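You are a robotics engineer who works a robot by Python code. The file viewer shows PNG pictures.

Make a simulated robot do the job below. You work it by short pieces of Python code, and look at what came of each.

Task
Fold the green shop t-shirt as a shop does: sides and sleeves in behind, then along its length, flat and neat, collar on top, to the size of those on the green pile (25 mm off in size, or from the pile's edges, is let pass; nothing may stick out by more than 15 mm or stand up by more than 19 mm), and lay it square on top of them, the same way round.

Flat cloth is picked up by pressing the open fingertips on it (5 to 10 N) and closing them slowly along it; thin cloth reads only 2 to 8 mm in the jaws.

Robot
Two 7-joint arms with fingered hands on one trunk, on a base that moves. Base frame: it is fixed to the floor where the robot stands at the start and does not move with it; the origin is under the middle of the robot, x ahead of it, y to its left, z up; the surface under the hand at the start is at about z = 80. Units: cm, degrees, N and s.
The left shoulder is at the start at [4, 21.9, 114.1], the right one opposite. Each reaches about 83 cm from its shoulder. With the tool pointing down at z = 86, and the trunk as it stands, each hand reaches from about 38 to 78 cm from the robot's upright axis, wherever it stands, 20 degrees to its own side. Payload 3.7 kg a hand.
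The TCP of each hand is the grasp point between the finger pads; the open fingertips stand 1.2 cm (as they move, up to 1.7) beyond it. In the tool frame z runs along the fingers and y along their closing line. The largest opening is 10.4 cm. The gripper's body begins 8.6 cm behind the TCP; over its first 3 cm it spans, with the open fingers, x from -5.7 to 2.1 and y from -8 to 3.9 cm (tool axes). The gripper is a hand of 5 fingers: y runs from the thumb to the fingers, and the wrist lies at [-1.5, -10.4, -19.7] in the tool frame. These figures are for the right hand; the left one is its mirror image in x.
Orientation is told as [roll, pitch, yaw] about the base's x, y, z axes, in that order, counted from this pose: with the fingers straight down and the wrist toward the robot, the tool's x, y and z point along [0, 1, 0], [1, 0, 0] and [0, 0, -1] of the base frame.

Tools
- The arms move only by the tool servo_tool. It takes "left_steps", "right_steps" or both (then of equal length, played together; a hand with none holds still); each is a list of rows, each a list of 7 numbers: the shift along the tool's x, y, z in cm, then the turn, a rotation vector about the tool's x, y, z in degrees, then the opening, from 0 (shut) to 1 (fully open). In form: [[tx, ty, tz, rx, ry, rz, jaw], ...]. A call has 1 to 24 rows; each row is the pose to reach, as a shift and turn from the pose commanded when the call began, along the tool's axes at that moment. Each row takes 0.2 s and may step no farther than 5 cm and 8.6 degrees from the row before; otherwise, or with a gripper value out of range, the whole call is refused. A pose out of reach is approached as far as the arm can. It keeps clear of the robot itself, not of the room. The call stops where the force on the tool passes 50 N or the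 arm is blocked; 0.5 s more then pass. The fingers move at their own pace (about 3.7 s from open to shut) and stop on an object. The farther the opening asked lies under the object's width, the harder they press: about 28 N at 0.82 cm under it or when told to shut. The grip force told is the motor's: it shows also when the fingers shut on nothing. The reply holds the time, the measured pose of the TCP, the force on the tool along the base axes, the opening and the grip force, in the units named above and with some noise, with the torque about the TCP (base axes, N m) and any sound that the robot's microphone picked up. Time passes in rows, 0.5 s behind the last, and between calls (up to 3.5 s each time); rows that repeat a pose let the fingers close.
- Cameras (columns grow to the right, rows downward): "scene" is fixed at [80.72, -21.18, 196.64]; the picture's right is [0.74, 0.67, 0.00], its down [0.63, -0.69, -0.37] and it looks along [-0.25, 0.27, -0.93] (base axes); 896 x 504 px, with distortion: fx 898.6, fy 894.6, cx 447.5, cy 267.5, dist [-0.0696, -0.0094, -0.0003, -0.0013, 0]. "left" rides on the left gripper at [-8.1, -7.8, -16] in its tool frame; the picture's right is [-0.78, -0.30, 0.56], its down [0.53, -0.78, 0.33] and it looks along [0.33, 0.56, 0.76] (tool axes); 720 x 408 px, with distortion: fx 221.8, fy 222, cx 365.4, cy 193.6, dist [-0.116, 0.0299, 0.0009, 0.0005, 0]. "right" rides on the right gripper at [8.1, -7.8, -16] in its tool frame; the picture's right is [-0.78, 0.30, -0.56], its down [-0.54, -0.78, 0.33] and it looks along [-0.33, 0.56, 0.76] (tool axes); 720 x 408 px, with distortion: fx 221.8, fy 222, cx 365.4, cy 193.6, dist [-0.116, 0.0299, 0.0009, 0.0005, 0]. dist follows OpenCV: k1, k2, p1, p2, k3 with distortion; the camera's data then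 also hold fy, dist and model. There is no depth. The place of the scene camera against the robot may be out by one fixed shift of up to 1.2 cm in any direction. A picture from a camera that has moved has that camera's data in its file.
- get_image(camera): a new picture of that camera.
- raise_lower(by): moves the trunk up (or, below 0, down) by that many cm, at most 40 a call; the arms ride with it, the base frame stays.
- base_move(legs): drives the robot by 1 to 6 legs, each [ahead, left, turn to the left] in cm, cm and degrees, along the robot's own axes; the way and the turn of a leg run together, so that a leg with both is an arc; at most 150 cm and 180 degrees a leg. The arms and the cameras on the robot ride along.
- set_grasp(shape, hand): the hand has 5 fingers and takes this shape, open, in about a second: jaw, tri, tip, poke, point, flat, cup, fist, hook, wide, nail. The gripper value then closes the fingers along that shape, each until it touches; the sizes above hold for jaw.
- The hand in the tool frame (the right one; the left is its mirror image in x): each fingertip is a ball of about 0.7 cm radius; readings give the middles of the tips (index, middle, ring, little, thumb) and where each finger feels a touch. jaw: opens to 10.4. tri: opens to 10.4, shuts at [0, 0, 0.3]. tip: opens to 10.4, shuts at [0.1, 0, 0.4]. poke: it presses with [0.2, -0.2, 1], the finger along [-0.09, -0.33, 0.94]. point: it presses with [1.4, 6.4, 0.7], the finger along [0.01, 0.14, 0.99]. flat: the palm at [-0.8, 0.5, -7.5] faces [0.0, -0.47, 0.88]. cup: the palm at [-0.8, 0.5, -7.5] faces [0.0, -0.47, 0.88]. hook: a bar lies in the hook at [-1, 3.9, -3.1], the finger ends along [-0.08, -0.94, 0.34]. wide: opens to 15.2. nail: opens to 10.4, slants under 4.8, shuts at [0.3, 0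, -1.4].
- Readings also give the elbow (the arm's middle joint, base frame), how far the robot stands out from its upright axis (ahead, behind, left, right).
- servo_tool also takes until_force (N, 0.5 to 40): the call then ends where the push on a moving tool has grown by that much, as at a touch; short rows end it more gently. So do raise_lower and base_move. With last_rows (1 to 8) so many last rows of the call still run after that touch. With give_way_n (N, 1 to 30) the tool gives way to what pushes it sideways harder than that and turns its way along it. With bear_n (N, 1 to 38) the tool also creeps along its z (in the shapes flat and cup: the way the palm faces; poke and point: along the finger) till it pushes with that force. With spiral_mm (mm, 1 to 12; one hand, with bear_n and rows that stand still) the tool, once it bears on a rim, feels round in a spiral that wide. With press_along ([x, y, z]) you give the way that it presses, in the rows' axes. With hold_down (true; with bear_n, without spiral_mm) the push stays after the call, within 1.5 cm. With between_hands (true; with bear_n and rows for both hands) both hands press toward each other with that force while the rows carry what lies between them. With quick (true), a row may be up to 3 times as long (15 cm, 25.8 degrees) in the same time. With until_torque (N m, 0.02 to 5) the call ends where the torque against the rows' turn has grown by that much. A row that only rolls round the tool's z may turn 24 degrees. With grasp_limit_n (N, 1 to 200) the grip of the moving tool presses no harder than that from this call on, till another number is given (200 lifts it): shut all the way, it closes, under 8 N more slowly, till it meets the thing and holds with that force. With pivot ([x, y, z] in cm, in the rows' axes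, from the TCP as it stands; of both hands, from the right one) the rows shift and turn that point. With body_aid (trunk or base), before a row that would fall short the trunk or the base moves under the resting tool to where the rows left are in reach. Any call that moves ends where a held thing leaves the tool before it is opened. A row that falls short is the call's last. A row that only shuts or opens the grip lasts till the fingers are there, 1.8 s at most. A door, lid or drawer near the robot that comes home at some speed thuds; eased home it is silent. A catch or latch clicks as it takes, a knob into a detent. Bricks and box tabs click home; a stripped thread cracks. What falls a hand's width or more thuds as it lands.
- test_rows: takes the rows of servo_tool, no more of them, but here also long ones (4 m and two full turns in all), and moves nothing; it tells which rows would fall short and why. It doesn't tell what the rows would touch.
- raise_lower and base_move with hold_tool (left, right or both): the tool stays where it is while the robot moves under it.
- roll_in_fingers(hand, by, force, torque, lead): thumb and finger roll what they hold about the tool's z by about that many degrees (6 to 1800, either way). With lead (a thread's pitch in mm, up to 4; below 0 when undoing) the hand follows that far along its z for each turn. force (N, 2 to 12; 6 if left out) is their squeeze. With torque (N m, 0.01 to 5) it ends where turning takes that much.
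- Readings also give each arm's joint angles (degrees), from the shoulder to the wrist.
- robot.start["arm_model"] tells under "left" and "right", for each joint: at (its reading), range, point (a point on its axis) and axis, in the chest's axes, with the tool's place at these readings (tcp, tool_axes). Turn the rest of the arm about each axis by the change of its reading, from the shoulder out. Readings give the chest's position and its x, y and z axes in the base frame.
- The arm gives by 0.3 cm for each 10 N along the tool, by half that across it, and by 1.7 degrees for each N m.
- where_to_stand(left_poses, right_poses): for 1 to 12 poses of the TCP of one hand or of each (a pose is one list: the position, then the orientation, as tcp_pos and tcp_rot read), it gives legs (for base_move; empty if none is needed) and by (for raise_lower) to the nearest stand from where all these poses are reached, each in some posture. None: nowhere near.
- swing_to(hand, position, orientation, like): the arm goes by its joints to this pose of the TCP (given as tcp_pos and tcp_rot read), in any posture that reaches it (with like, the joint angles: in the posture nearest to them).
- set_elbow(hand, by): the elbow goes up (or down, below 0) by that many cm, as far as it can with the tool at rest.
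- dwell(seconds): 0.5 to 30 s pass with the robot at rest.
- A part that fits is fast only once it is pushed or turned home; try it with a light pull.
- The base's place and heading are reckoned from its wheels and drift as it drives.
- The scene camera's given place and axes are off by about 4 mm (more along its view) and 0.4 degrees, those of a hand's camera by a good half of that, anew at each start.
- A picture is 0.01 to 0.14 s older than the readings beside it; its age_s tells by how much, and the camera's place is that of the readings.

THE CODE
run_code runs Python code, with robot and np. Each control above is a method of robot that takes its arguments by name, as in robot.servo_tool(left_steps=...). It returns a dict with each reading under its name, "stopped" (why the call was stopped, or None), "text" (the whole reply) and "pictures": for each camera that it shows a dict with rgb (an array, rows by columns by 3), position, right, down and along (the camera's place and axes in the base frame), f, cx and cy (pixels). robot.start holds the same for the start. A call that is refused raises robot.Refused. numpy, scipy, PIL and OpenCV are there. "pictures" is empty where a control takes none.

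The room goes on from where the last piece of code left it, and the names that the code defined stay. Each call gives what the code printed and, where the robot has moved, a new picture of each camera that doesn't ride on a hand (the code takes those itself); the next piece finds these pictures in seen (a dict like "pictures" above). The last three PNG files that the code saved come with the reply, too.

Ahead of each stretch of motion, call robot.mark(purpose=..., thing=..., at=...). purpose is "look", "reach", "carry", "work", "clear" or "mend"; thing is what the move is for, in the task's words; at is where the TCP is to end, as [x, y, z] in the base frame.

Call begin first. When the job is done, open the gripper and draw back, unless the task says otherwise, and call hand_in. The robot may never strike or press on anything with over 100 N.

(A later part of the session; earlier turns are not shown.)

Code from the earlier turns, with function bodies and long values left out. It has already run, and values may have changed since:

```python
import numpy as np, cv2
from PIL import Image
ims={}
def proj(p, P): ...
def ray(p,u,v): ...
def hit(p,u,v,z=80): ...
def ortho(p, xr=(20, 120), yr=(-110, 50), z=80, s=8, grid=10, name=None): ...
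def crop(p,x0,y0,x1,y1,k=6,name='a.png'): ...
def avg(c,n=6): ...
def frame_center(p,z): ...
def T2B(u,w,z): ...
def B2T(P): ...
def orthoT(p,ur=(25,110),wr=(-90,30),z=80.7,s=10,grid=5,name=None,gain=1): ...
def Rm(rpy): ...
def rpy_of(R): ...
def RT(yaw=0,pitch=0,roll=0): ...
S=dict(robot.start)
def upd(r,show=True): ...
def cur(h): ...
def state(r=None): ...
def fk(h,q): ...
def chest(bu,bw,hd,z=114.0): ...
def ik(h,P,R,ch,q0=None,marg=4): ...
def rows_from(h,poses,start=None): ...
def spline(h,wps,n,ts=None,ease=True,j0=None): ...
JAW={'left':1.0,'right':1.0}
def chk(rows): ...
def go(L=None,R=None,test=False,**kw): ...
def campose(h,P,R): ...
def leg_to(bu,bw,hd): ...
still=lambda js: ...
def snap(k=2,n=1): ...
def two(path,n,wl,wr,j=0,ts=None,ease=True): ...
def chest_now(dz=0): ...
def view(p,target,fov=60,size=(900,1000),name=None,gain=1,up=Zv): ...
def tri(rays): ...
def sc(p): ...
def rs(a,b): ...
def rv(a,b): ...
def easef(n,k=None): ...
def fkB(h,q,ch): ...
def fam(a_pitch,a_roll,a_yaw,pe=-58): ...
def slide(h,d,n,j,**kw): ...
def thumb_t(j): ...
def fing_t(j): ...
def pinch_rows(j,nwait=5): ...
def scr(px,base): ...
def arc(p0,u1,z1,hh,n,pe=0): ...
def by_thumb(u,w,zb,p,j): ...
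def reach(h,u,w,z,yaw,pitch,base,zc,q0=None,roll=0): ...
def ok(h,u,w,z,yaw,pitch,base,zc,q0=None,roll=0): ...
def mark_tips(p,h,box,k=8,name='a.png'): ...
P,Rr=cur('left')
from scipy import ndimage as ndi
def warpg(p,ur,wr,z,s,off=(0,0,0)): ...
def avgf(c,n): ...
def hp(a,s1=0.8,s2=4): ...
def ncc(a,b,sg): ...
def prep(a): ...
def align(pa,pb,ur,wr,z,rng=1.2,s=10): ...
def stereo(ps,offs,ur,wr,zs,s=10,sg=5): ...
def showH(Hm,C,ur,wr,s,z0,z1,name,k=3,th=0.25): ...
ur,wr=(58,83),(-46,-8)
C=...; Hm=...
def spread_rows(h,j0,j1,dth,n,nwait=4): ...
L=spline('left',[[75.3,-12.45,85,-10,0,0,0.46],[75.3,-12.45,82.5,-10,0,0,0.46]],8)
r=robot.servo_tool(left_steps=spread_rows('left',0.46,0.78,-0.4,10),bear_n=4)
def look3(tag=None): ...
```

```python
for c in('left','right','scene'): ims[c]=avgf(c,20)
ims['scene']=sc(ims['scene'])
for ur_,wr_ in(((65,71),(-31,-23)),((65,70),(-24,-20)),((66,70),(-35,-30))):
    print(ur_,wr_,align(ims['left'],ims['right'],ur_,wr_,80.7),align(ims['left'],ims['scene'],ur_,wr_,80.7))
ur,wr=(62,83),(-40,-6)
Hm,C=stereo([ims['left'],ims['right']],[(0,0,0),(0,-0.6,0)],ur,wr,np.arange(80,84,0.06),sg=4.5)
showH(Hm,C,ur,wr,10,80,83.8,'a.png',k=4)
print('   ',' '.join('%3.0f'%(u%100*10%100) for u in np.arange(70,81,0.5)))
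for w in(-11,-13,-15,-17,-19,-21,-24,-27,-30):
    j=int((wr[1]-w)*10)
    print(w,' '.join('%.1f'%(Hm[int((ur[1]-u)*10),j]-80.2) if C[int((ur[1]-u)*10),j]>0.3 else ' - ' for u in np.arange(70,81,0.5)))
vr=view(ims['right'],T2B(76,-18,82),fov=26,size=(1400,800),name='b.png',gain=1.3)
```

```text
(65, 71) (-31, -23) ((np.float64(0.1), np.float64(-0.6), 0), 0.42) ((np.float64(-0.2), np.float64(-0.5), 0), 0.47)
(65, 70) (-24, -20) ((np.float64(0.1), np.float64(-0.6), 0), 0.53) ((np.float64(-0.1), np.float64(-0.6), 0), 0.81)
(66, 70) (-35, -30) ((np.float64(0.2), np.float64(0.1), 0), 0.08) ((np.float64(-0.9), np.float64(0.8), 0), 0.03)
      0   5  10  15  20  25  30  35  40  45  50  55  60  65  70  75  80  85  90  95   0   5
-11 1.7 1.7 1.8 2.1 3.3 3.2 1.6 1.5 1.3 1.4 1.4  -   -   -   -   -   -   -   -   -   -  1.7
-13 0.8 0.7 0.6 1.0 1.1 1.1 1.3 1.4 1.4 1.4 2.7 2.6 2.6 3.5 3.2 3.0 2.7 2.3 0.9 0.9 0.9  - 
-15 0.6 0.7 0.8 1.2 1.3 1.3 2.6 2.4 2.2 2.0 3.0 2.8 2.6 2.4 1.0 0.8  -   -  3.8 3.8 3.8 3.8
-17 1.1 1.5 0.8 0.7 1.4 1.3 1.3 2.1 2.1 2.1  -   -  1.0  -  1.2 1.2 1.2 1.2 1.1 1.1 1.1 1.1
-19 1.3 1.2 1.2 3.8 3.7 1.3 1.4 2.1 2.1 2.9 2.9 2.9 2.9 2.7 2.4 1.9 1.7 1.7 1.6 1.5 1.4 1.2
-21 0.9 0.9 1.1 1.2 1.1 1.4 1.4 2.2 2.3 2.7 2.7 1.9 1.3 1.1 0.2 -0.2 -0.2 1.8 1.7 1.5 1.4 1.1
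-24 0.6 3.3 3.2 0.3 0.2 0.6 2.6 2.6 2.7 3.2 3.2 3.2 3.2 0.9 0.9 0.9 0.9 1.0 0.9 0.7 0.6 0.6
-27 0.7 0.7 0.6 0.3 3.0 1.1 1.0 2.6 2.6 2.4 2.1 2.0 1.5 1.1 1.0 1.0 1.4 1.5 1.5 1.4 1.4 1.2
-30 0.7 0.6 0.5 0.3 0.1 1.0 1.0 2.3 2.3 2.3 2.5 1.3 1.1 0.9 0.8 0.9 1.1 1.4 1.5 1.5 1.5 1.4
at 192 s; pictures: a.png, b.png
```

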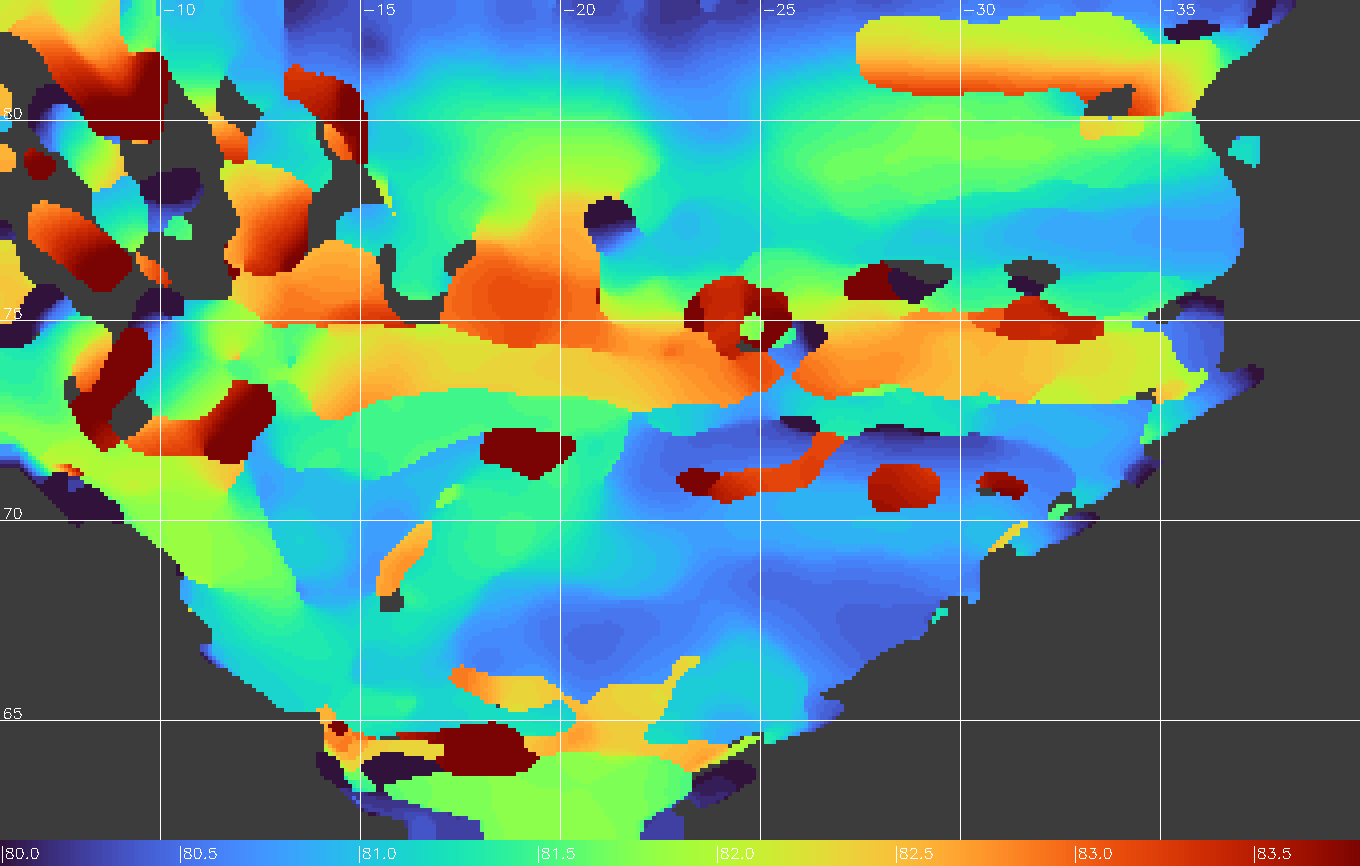

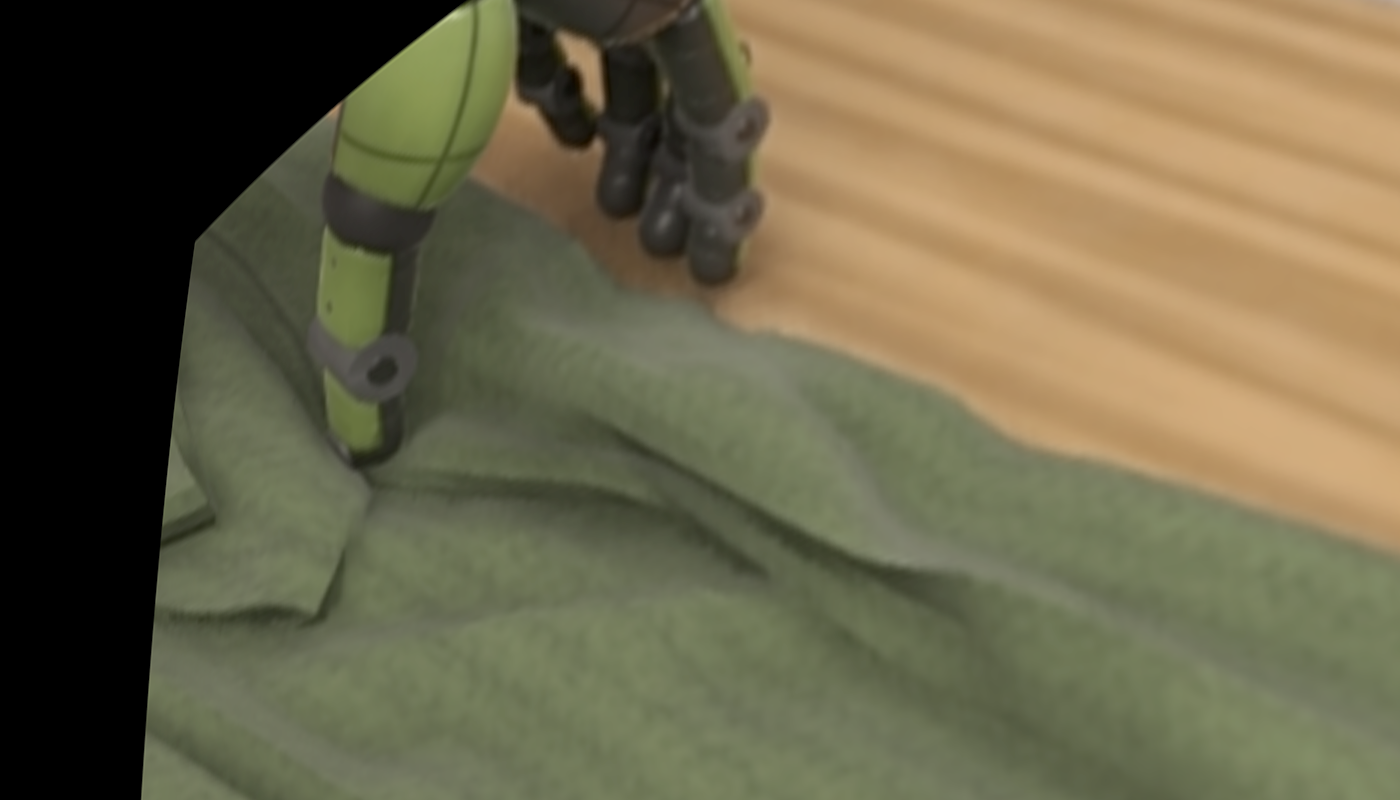

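```python
PALM=np.array([0.8,0.5,-7.5])
def by_palm(h,u,w,z,yaw,pitch,roll=0):
    pl=PALM*np.array([1 if h=='left' else -1,1,1])
    return [*B2T(T2B(u,w,z)-RT(yaw,pitch,roll)@pl),yaw,pitch,roll]
a=by_palm('left',75.3,-15,81,-90,-27);print(a)
print(reach('left',*a[:5],(10.4,-23.1,-33.3),102))
L=spline('left',[[76.3,-12.8,84.3,-11,0,0,0.8],[75.5,-15,87.5,-50,-12,0,0.9],[a[0],a[1],86.5,-90,-27,0,1.0]],15)
robot.mark(purpose='mend',thing='green t-shirt: pat the pleat in the far side flap flat',at=list(map(float,T2B(*a[:3]))))
go(L,None)
r=robot.set_grasp(shape='flat',hand='left');upd(r);JAW['left']=1.0
P,Rr=cur('left')
print([B2T(P+Rr@np.array(t)).round(1) for t in S['left_fingertips']],B2T(P+Rr@PALM).round(1))
look3()
vr=view(ims['right'],T2B(75,-16,88),fov=50,size=(1400,900),name='b.png',gain=1.3)
Image.fromarray(ims['left']['rgb']).resize((1440,816),Image.BICUBIC).save('a.png')
```

```text
[np.float64(74.5), np.float64(-17.959425485952416), np.float64(74.09045581871747), -90, -27, 0]
(array([ 2.33941468e+01,  4.92163581e+01,  3.38882592e-02,  6.84682767e+01,
        1.05784067e+02, -7.89105731e+01, -7.44423082e+01]), np.float64(0.004114814707871748), array([47.69504534,  7.45251442, 83.88153461]), np.float64(52.69768461110298))
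steps [(np.float64(2.01), np.float64(9.15))]
Traceback (most recent call last):
  File "code75", line 9, in <module>
    go(L,None)
    ~~^^^^^^^^
  File "code5", line 72, in go
    r=robot.servo_tool(**a,**kw)
Refused: row 6 steps farther than a row can; nothing moved
at 192 s; pictures: scene
```

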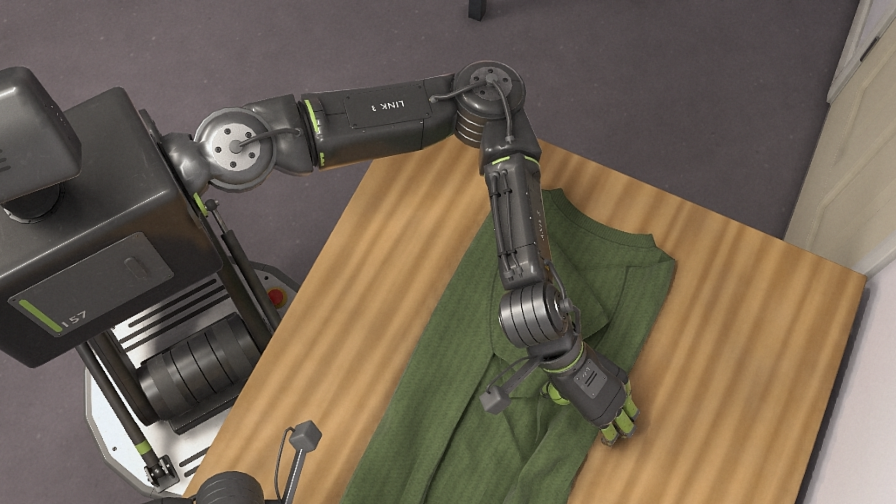

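```python
a=by_palm('left',75.3,-15,81,-88,-26);print(a)
L=spline('left',[[76.3,-12.8,84.3,-11,0,0,0.8],[75.5,-15,87.5,-50,-12,0,0.8],[a[0],a[1],87,-88,-26,0,0.8]],18)
robot.mark(purpose='mend',thing='green t-shirt: pat the pleat in the far side flap flat',at=list(map(float,T2B(*a[:3]))))
go(L,None)
r=robot.set_grasp(shape='flat',hand='left');upd(r);JAW['left']=1.0
P,Rr=cur('left')
print([B2T(P+Rr@np.array(t)).round(1) for t in S['left_fingertips']],B2T(P+Rr@PALM).round(1),'elbow',B2T(S['left_elbow']).round(1))
print(reach('left',*a[:5],(10.4,-23.1,-33.3),102,q0=S['left_joint angles']))
look3()
Image.fromarray(ims['right']['rgb']).resize((1440,816),Image.BICUBIC).save('b.png')
Image.fromarray(ims['left']['rgb']).resize((1440,816),Image.BICUBIC).save('a.png')
```

```text
[np.float64(74.59954560139597), np.float64(-17.86457710671796), np.float64(74.0398590793617), -88, -26, 0]
steps [(np.float64(1.79), np.float64(7.17))]
t 195.9 stopped None base [16.6, -19.18, -16.7] T [ 10.4 -23.1] chest z 102.14
  left T [ 74.63 -17.83  86.76] r/p/y [  0.1 -26.3 -87.7] F [-0.1, 0.0, 0.1] w 8.27 gf 0.1 q [57, 76, -52, 78, 138, -62, -69]
  right T [ 63.94 -42.2   92.01] r/p/y [  0.3 -15.    0.4] F [-0.2, -0.1, 0.3] w 3.67 gf 0.0 q [102, 9, -93, 87, -120, 54, -122]
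t 196.8 stopped None base [16.61, -19.18, -16.7] T [ 10.4 -23.1] chest z 102.14
  left T [ 74.65 -17.86  86.81] r/p/y [  0.  -26.2 -87.6] F [-0.2, -0.2, 0.0] w 9.59 gf 0.1 q [57, 76, -52, 78, 138, -62, -69]
  right T [ 63.94 -42.21  92.02] r/p/y [  0.3 -15.    0.4] F [-0.3, -0.2, 0.3] w 3.67 gf 0.0 q [102, 9, -93, 86, -120, 54, -122]
[array([ 73.9, -25.3,  92.8]), array([ 76.1, -26.4,  92.8]), array([ 78.1, -25.1,  92.4]), array([ 80.1, -22.7,  92.8]), array([ 70.1, -20.9,  93.4])] [ 75.3 -15.   93.8] elbow [49.4 14.1 98.3]
(array([ 42.25131561,  70.60580265, -52.79317114,  70.61484454,
       145.097203  , -56.29914333, -87.54799458]), np.float64(0.0006330624690112507), array([49.72184476, 12.54518944, 94.00167096]), np.float64(52.10398853394067))
at 197 s; pictures: scene, b.png, a.png
```

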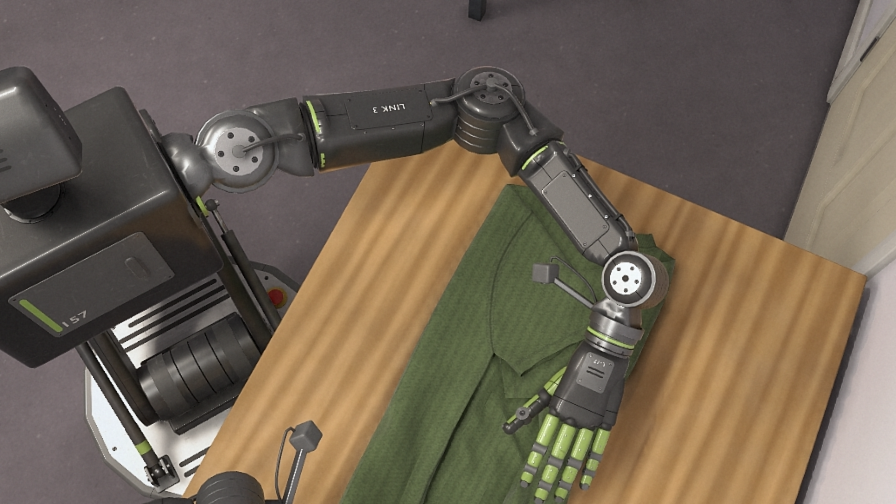

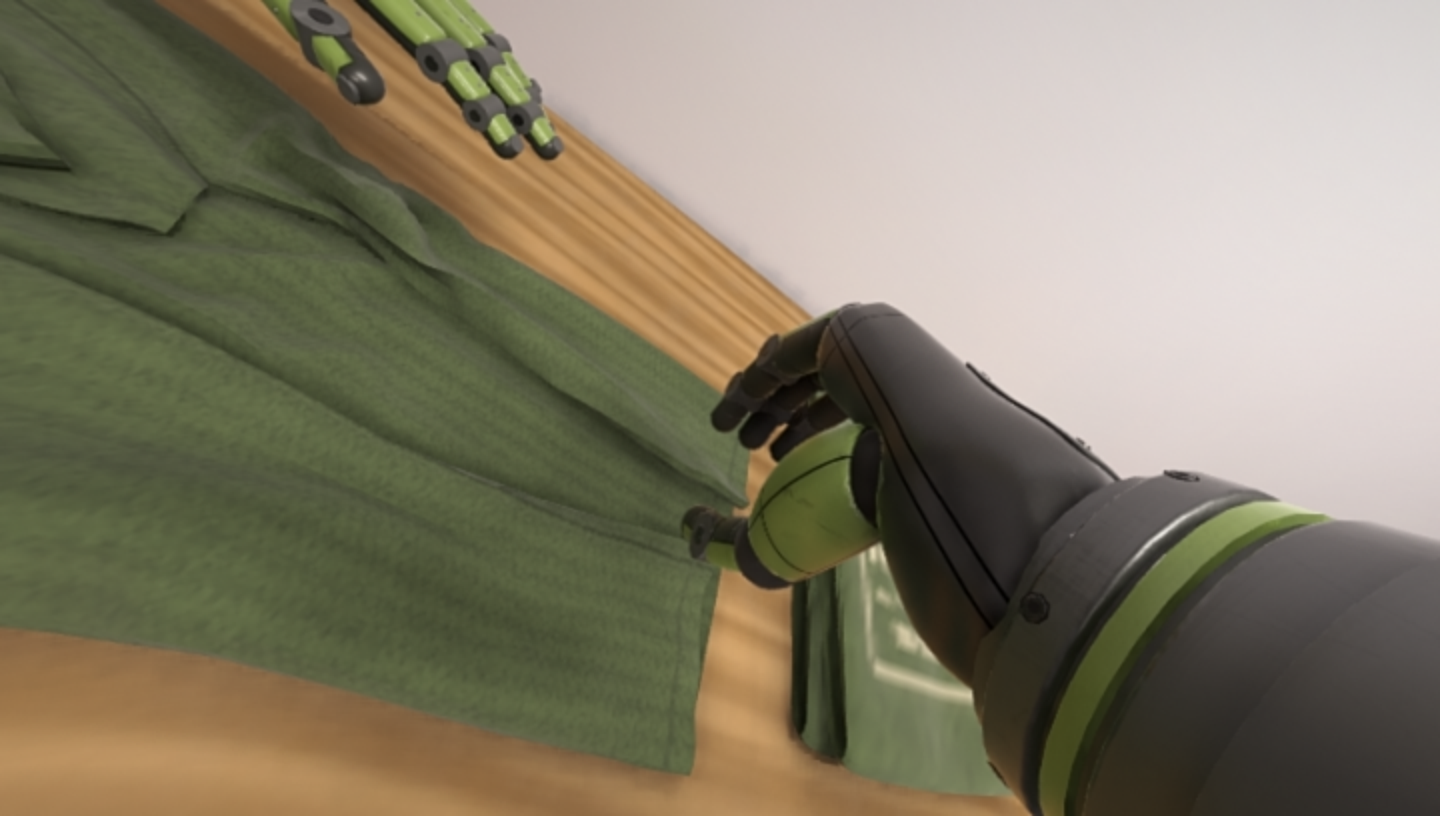

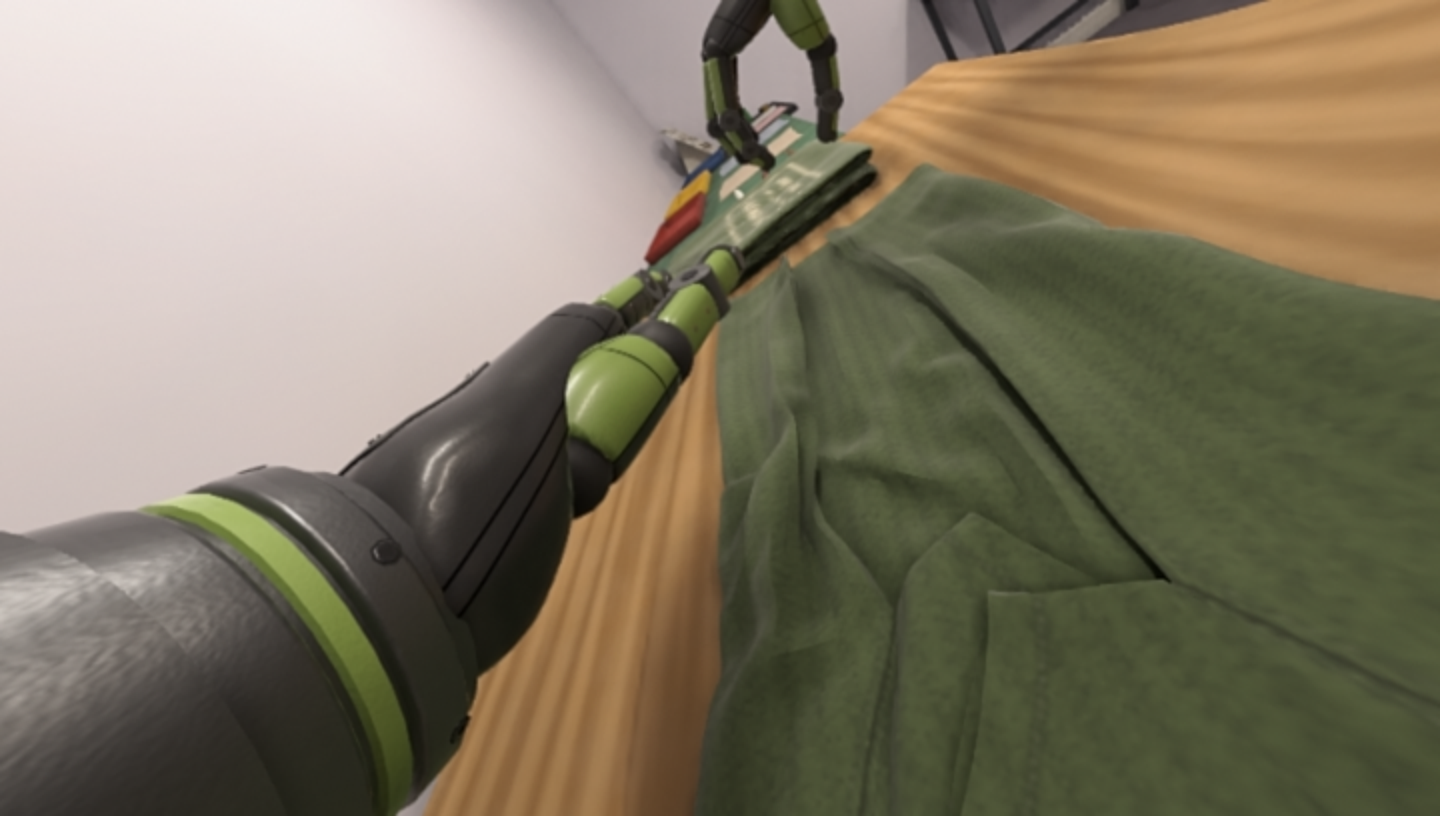

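```python
a=by_palm('left',74.6,-15.5,83.3,-90,-29);print(a)
L=spline('left',[a+[1.0]],8)
go(L,None,test=True)
go(L,None,until_force=None) if False else go(L,None)
print('elbow',B2T(S['left_elbow']).round(1))
r=robot.servo_tool(left_steps=still([1.0]*7),bear_n=12);upd(r)
P,Rr=cur('left')
print([B2T(P+Rr@np.array(t)).round(1) for t in S['left_fingertips']],B2T(P+Rr@PALM).round(1),'elbow',B2T(S['left_elbow']).round(1),r.get('left_touch'),S['left_torque'])
look3()
vr=view(ims['right'],T2B(75,-12,84),fov=40,size=(1400,900),name='b.png',gain=1.3)
Image.fromarray(ims['left']['rgb']).resize((1440,816),Image.BICUBIC).save('a.png')
```

```text
[np.float64(73.8), np.float64(-18.698762298277835), np.float64(76.49794738633136), -90, -29, 0]
steps [(np.float64(1.85), np.float64(0.66))]
every row is in reach
left fingertips at the last pose, as now bent (base frame): [[77.0, -4.0, 82.8], [79.5, -4.5, 82.9], [81.1, -2.7, 82.3], [82.5, 0.1, 82.8], [72.4, -0.5, 83.2]]
steps [(np.float64(1.85), np.float64(0.66))]
t 198.8 stopped None base [16.61, -19.18, -16.7] T [ 10.4 -23.1] chest z 102.09
  left T [ 73.87 -18.67  76.43] r/p/y [  0.2 -29.  -90.2] F [-0.2, 0.1, -0.2] w 0.0 gf 0.1 q [45, 71, -53, 72, 148, -58, -88]
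  right T [ 63.94 -42.2   92.03] r/p/y [  0.3 -15.    0.4] F [-0.3, -0.1, 0.3] w 3.67 gf 0.0 q [102, 9, -93, 86, -120, 54, -122]
elbow [49.5 12.9 94.7]
t 200.7 stopped None base [16.6, -19.18, -16.7] T [ 10.4 -23.1] chest z 102.09
  left T [ 73.9  -18.72  74.82] r/p/y [  0.6 -28.8 -90.3] F [0.3, 0.8, 12.1] w 0.0 gf 0.1 q [43, 70, -53, 71, 148, -57, -90]
  right T [ 63.87 -42.18  92.04] r/p/y [  0.3 -15.    0.4] F [-0.3, -0.1, 0.4] w 3.67 gf 0.1 q [102, 9, -93, 86, -120, 54, -122]
[array([ 72.6, -25.9,  81.7]), array([ 74.8, -27.2,  81.7]), array([ 77.1, -26.1,  81.7]), array([ 79.3, -23.6,  81.7]), array([ 70. , -21.6,  81.7])] [ 74.6 -15.5  81.6] elbow [49.5 12.5 93.9] None [0.24, 0.14, -0.08]
at 201 s; pictures: scene, b.png, a.png
```

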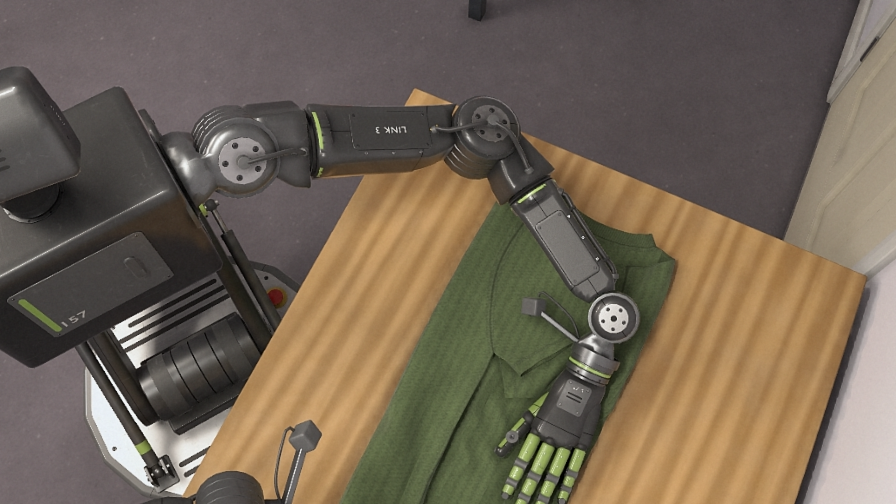

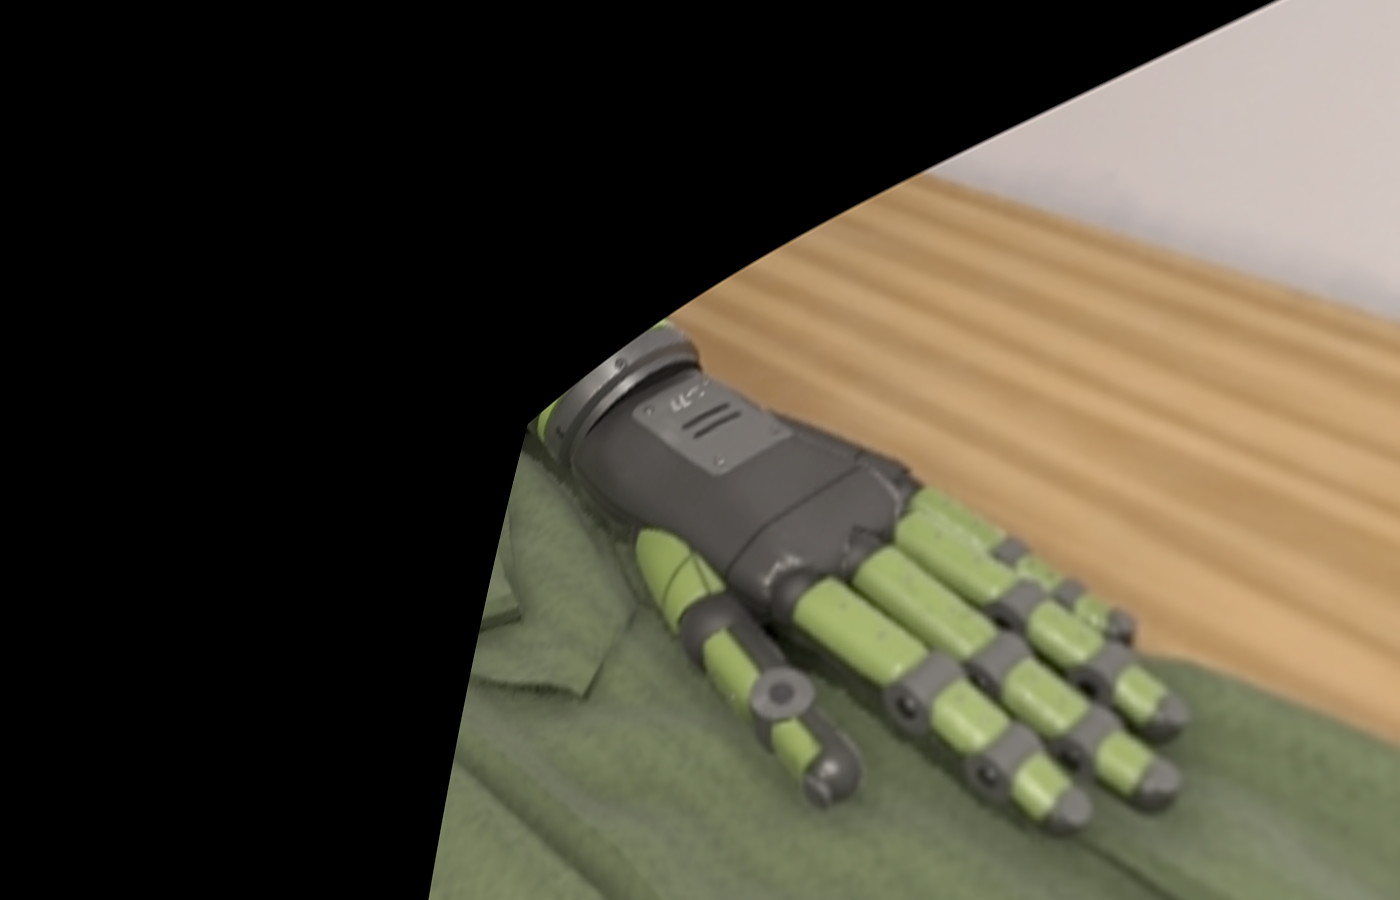

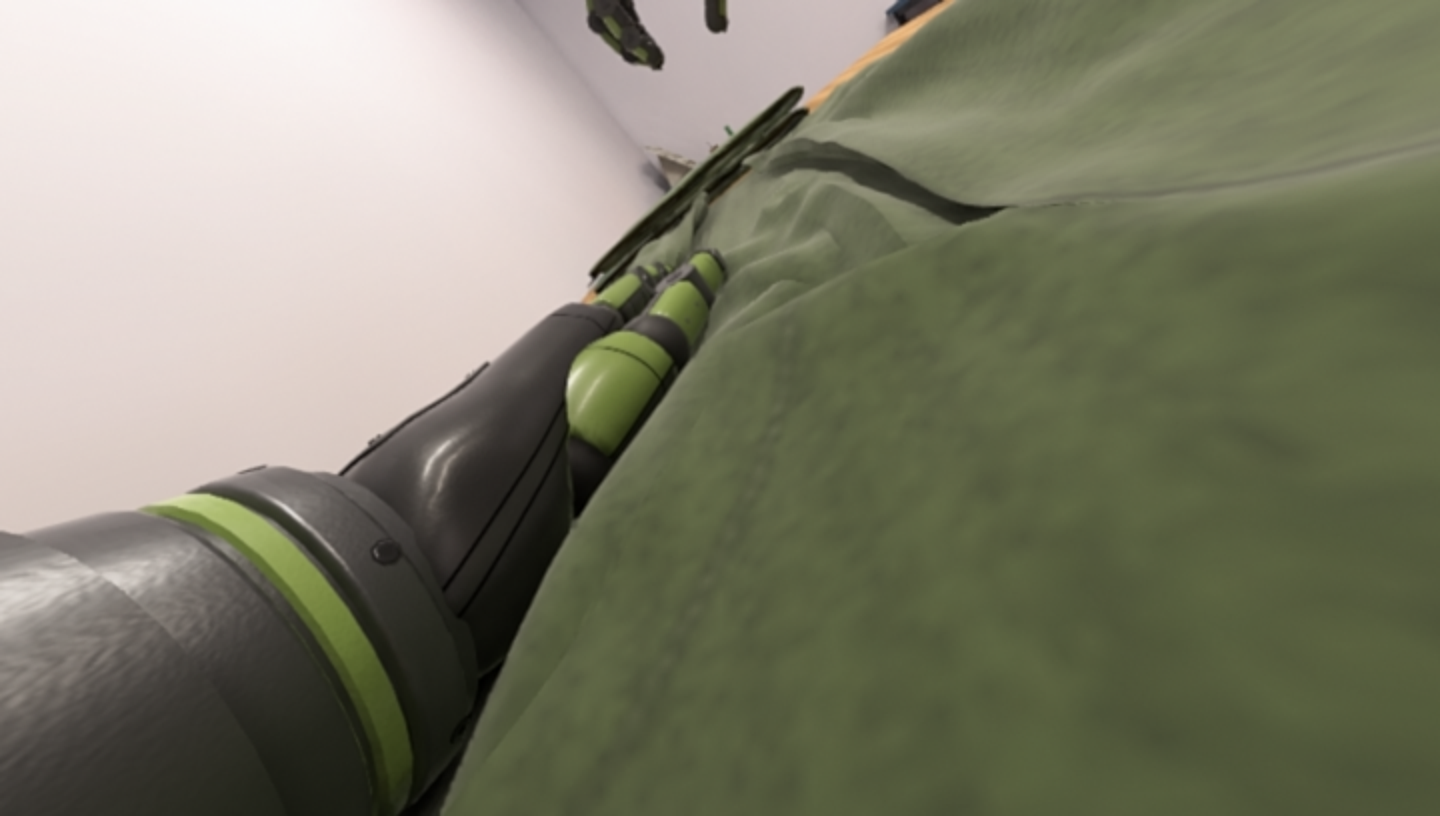

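```python
a=by_palm('left',74.6,-17,92.5,-90,-27)
L=spline('left',[[73.9,-18.72,77.5,-90.3,-28.8,0.3,1.0],a+[1.0]],8)
go(L,None)
for c in('left','right','scene'): ims[c]=avgf(c,12)
ims['scene']=sc(ims['scene'])
vr=view(ims['right'],T2B(75,-22,82),fov=34,size=(1400,800),name='b.png',gain=1.3)
vl=view(ims['left'],T2B(73,-20,82),fov=60,size=(1400,900),name='a.png',gain=1.3)
```

```text
steps [(np.float64(1.94), np.float64(0.57))]
t 203.4 stopped None base [16.6, -19.18, -16.7] T [ 10.4 -23.1] chest z 102.06
  left T [ 73.76 -19.97  84.93] r/p/y [ -0.3 -27.1 -90.2] F [-0.2, -0.2, -0.5] w 0.0 gf 0.1 q [54, 74, -51, 78, 138, -61, -71]
  right T [ 63.94 -42.2   92.02] r/p/y [  0.3 -15.    0.4] F [-0.2, -0.2, 0.2] w 3.67 gf 0.0 q [102, 9, -93, 86, -120, 54, -122]
at 203 s; pictures: scene, b.png, a.png
```

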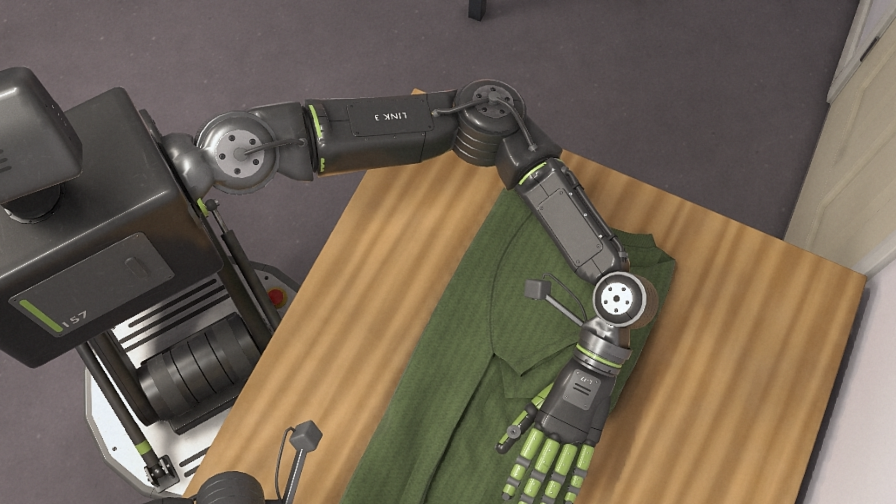

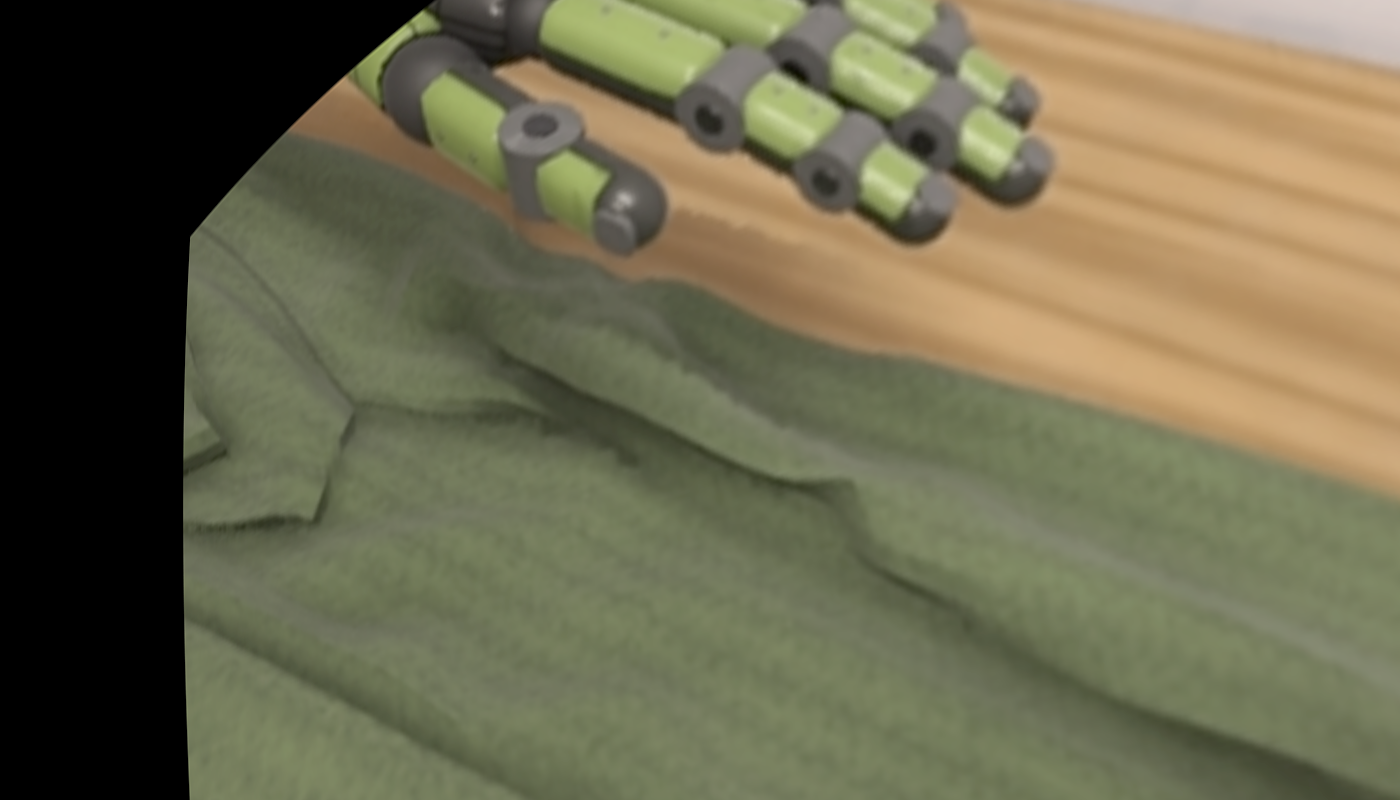

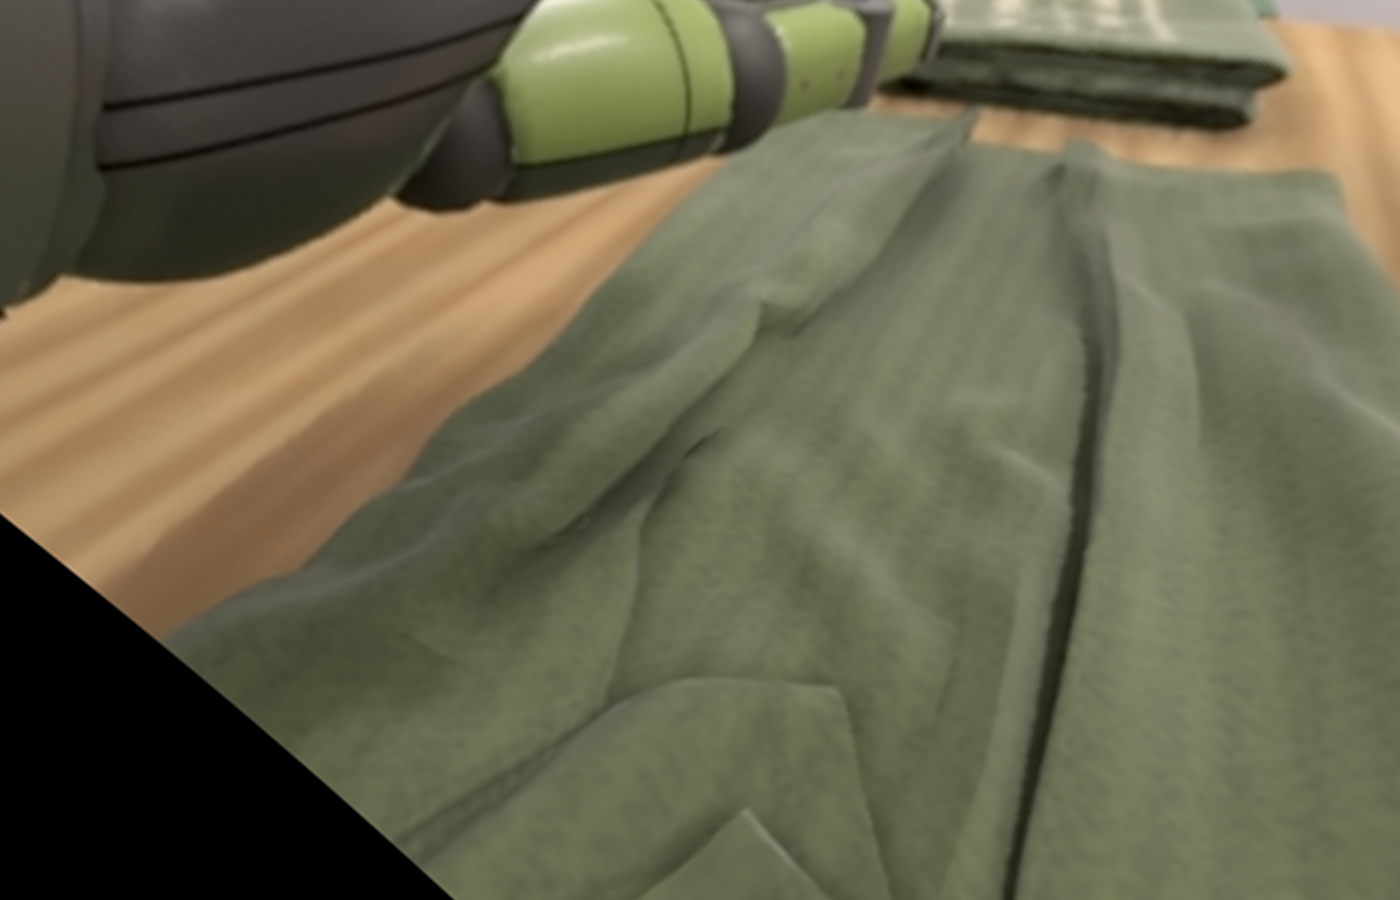

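```python
for c in('left','right'): ims[c]=avgf(c,20)
print(B2T(ims['left']['position']))
for ur_,wr_ in(((65,70),(-31,-23)),((65,70),(-24,-18)),((57,62),(-26,-19))):
    print(ur_,wr_,align(ims['left'],ims['right'],ur_,wr_,80.7,rng=1.6))
a=orthoT(ims['right'],ur=(62,84),wr=(-53,-7),z=80.8,s=24,gain=1.3)
b=orthoT(ims['left'],ur=(62,84),wr=(-53,-7),z=80.8,s=24,gain=1.4)
Image.fromarray(np.vstack([a,b])).save('b.png')
```

```text
[65.90919223 -5.5925736  95.65      ]
(65, 70) (-31, -23) ((np.float64(0.8), np.float64(0.6), 0), 0.4)
(65, 70) (-24, -18) ((np.float64(-0.2), np.float64(1.6), 0), 0.45)
(57, 62) (-26, -19) ((np.float64(1.6), np.float64(-1.5), 0), 0.38)
at 203 s; pictures: b.png
```

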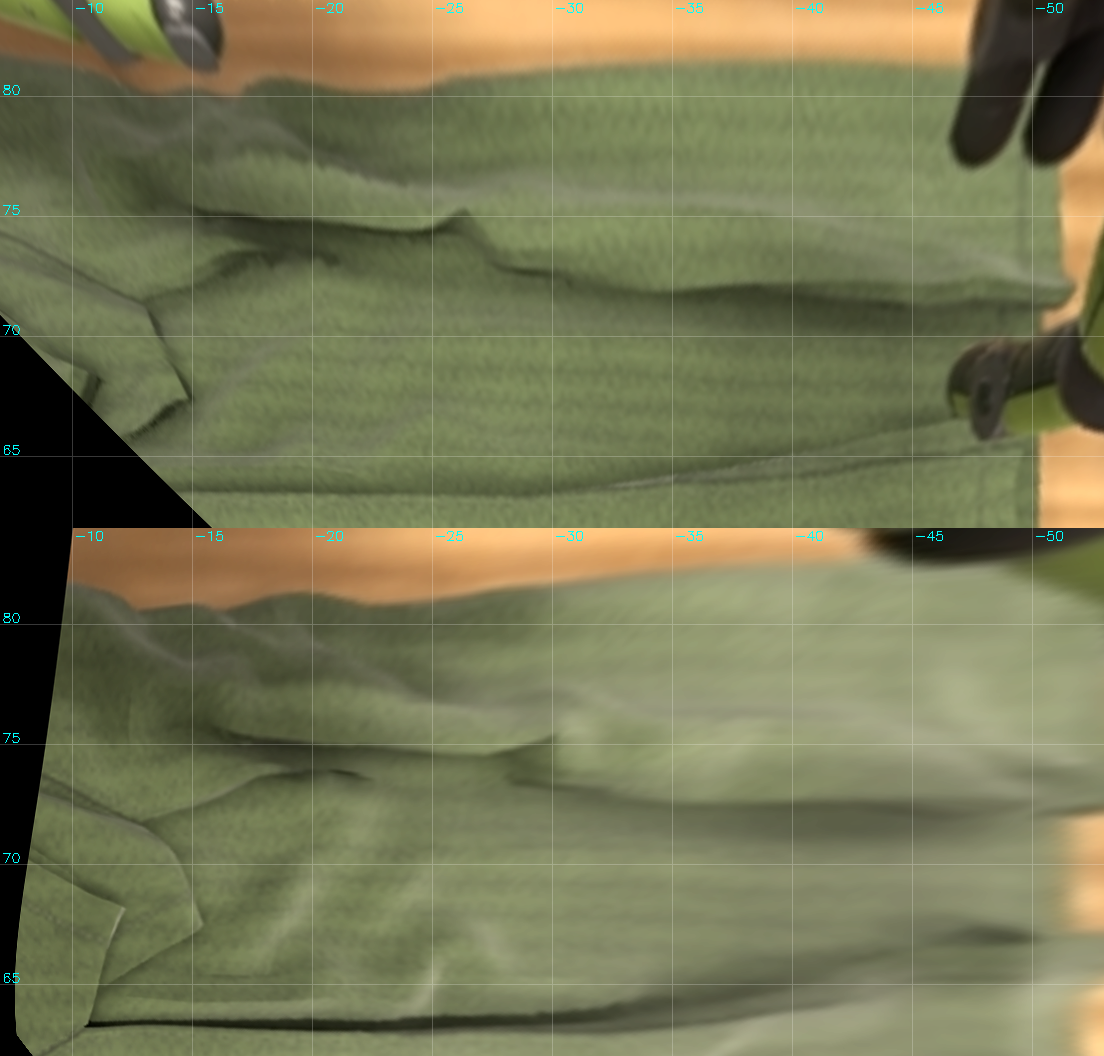

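```python
TIPS=np.array(S['left_fingertips']);print(TIPS)
def by_pt(t,u,w,z,yaw,pitch,roll=0):
    return [*map(float,B2T(T2B(u,w,z)-RT(yaw,pitch,roll)@np.array(t))),yaw,pitch,roll]
def tips_at(a,T=None): 
    return np.array([B2T(T2B(*a[:3])+RT(*a[3:6])@t) for t in (TIPS if T is None else T)]).round(2)
a0=by_pt(TIPS[1],77.6,-17.3,82.3,-25,-23.5,4)
print(a0);print(tips_at(a0),B2T(T2B(*a0[:3])+RT(*a0[3:6])@PALM))
print(reach('left',*a0[:5],(10.4,-23.1,-33.3),102,q0=S['left_joint angles'],roll=4))
up=lambda a,dz,du=0,dw=0:[a[0]+du,a[1]+dw,a[2]+dz,*a[3:6]]
L=spline('left',[up(a0,2.3,-0.2)+[1.0]],14)
go(L,None,test=True)
```

```text
[[-1.17  9.65 -2.51]
 [ 1.12 10.59 -1.97]
 [ 3.25  9.74 -2.37]
 [ 5.53  7.49 -3.71]
 [-3.98  5.55 -4.7 ]]
[69.12257538549918, -14.428058471048063, 76.20339243843459, -25, -23.5, 4]
[[ 75.7  -18.98  82.27]
 [ 77.6  -17.3   82.3 ]
 [ 77.58 -14.98  82.46]
 [ 76.09 -11.88  82.94]
 [ 70.32 -19.73  82.46]] [ 66.93032771 -13.10250262  83.31513989]
(array([-43.62013859, 143.        , -17.88089598, 129.31729391,
       160.        ,  58.684167  , -17.96440185]), np.float64(0.0898510915307058), array([ 52.31940315,  -0.90525414, 118.87403825]), np.float64(29.80299348839907))
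steps [(np.float64(0.89), np.float64(6.12))]
every row is in reach
left fingertips at the last pose, as now bent (base frame): [[77.9, 3.4, 84.6], [79.1, 5.5, 84.6], [78.4, 7.8, 84.8], [76.2, 10.3, 85.3], [72.9, 1.1, 84.8]]
at 203 s; pictures: scene
```

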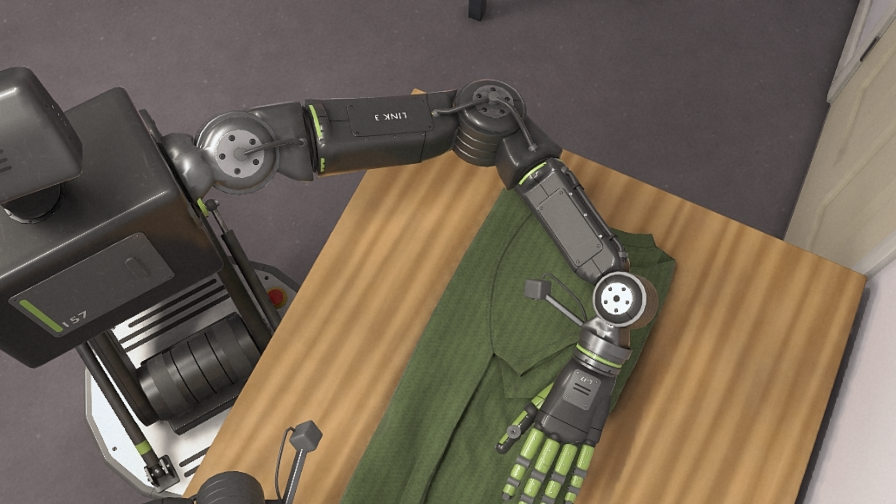

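```python
a0=by_pt(TIPS[1],75.4,-22.0,82.35,-90,-25,0)
print(a0);print(tips_at(a0),B2T(T2B(*a0[:3])+RT(*a0[3:6])@PALM))
robot.mark(purpose='mend',thing='green t-shirt: stroke the pleat out toward the crease',at=list(map(float,T2B(a0[0]+4.2,a0[1],a0[2]))))
L=spline('left',[up(a0,2.0,-0.4)+[1.0],up(a0,0.25,0.3)+[1.0],up(a0,0,1.3)+[1.0],up(a0,-0.15,4.2)+[1.0]],20,ts=[0.3,0.5,0.65,1.0])
go(L,None)
for c in('left','right'): ims[c]=avgf(c,6)
vr=view(ims['right'],T2B(76,-18,82),fov=34,size=(1400,800),name='b.png',gain=1.3)
Image.fromarray(ims['left']['rgb']).resize((1440,816),Image.BICUBIC).save('a.png')
```

```text
[74.27999999999999, -13.234758510911048, 76.0890462677038, -90, -25, 0]
[[ 73.11 -20.92  82.44]
 [ 75.4  -22.    82.35]
 [ 77.53 -21.06  82.35]
 [ 79.81 -18.46  82.62]
 [ 70.3  -16.28  82.69]] [ 75.08       -10.51827544  83.0976638 ]
steps [(np.float64(2.23), np.float64(0.53))]
t 207.8 stopped None base [16.6, -19.18, -16.7] T [ 10.4 -23.1] chest z 102.02
  left T [ 78.45 -13.18  75.96] r/p/y [ -0.1 -24.9 -89.8] F [-0.2, -0.4, 0.2] w 9.59 gf 0.0 q [52, 66, -54, 52, 141, -72, -90]
  right T [ 63.93 -42.2   92.02] r/p/y [  0.3 -15.    0.4] F [-0.4, -0.1, 0.2] w 3.67 gf 0.1 q [102, 9, -93, 86, -120, 54, -122]
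at 208 s; pictures: scene, b.png, a.png
```

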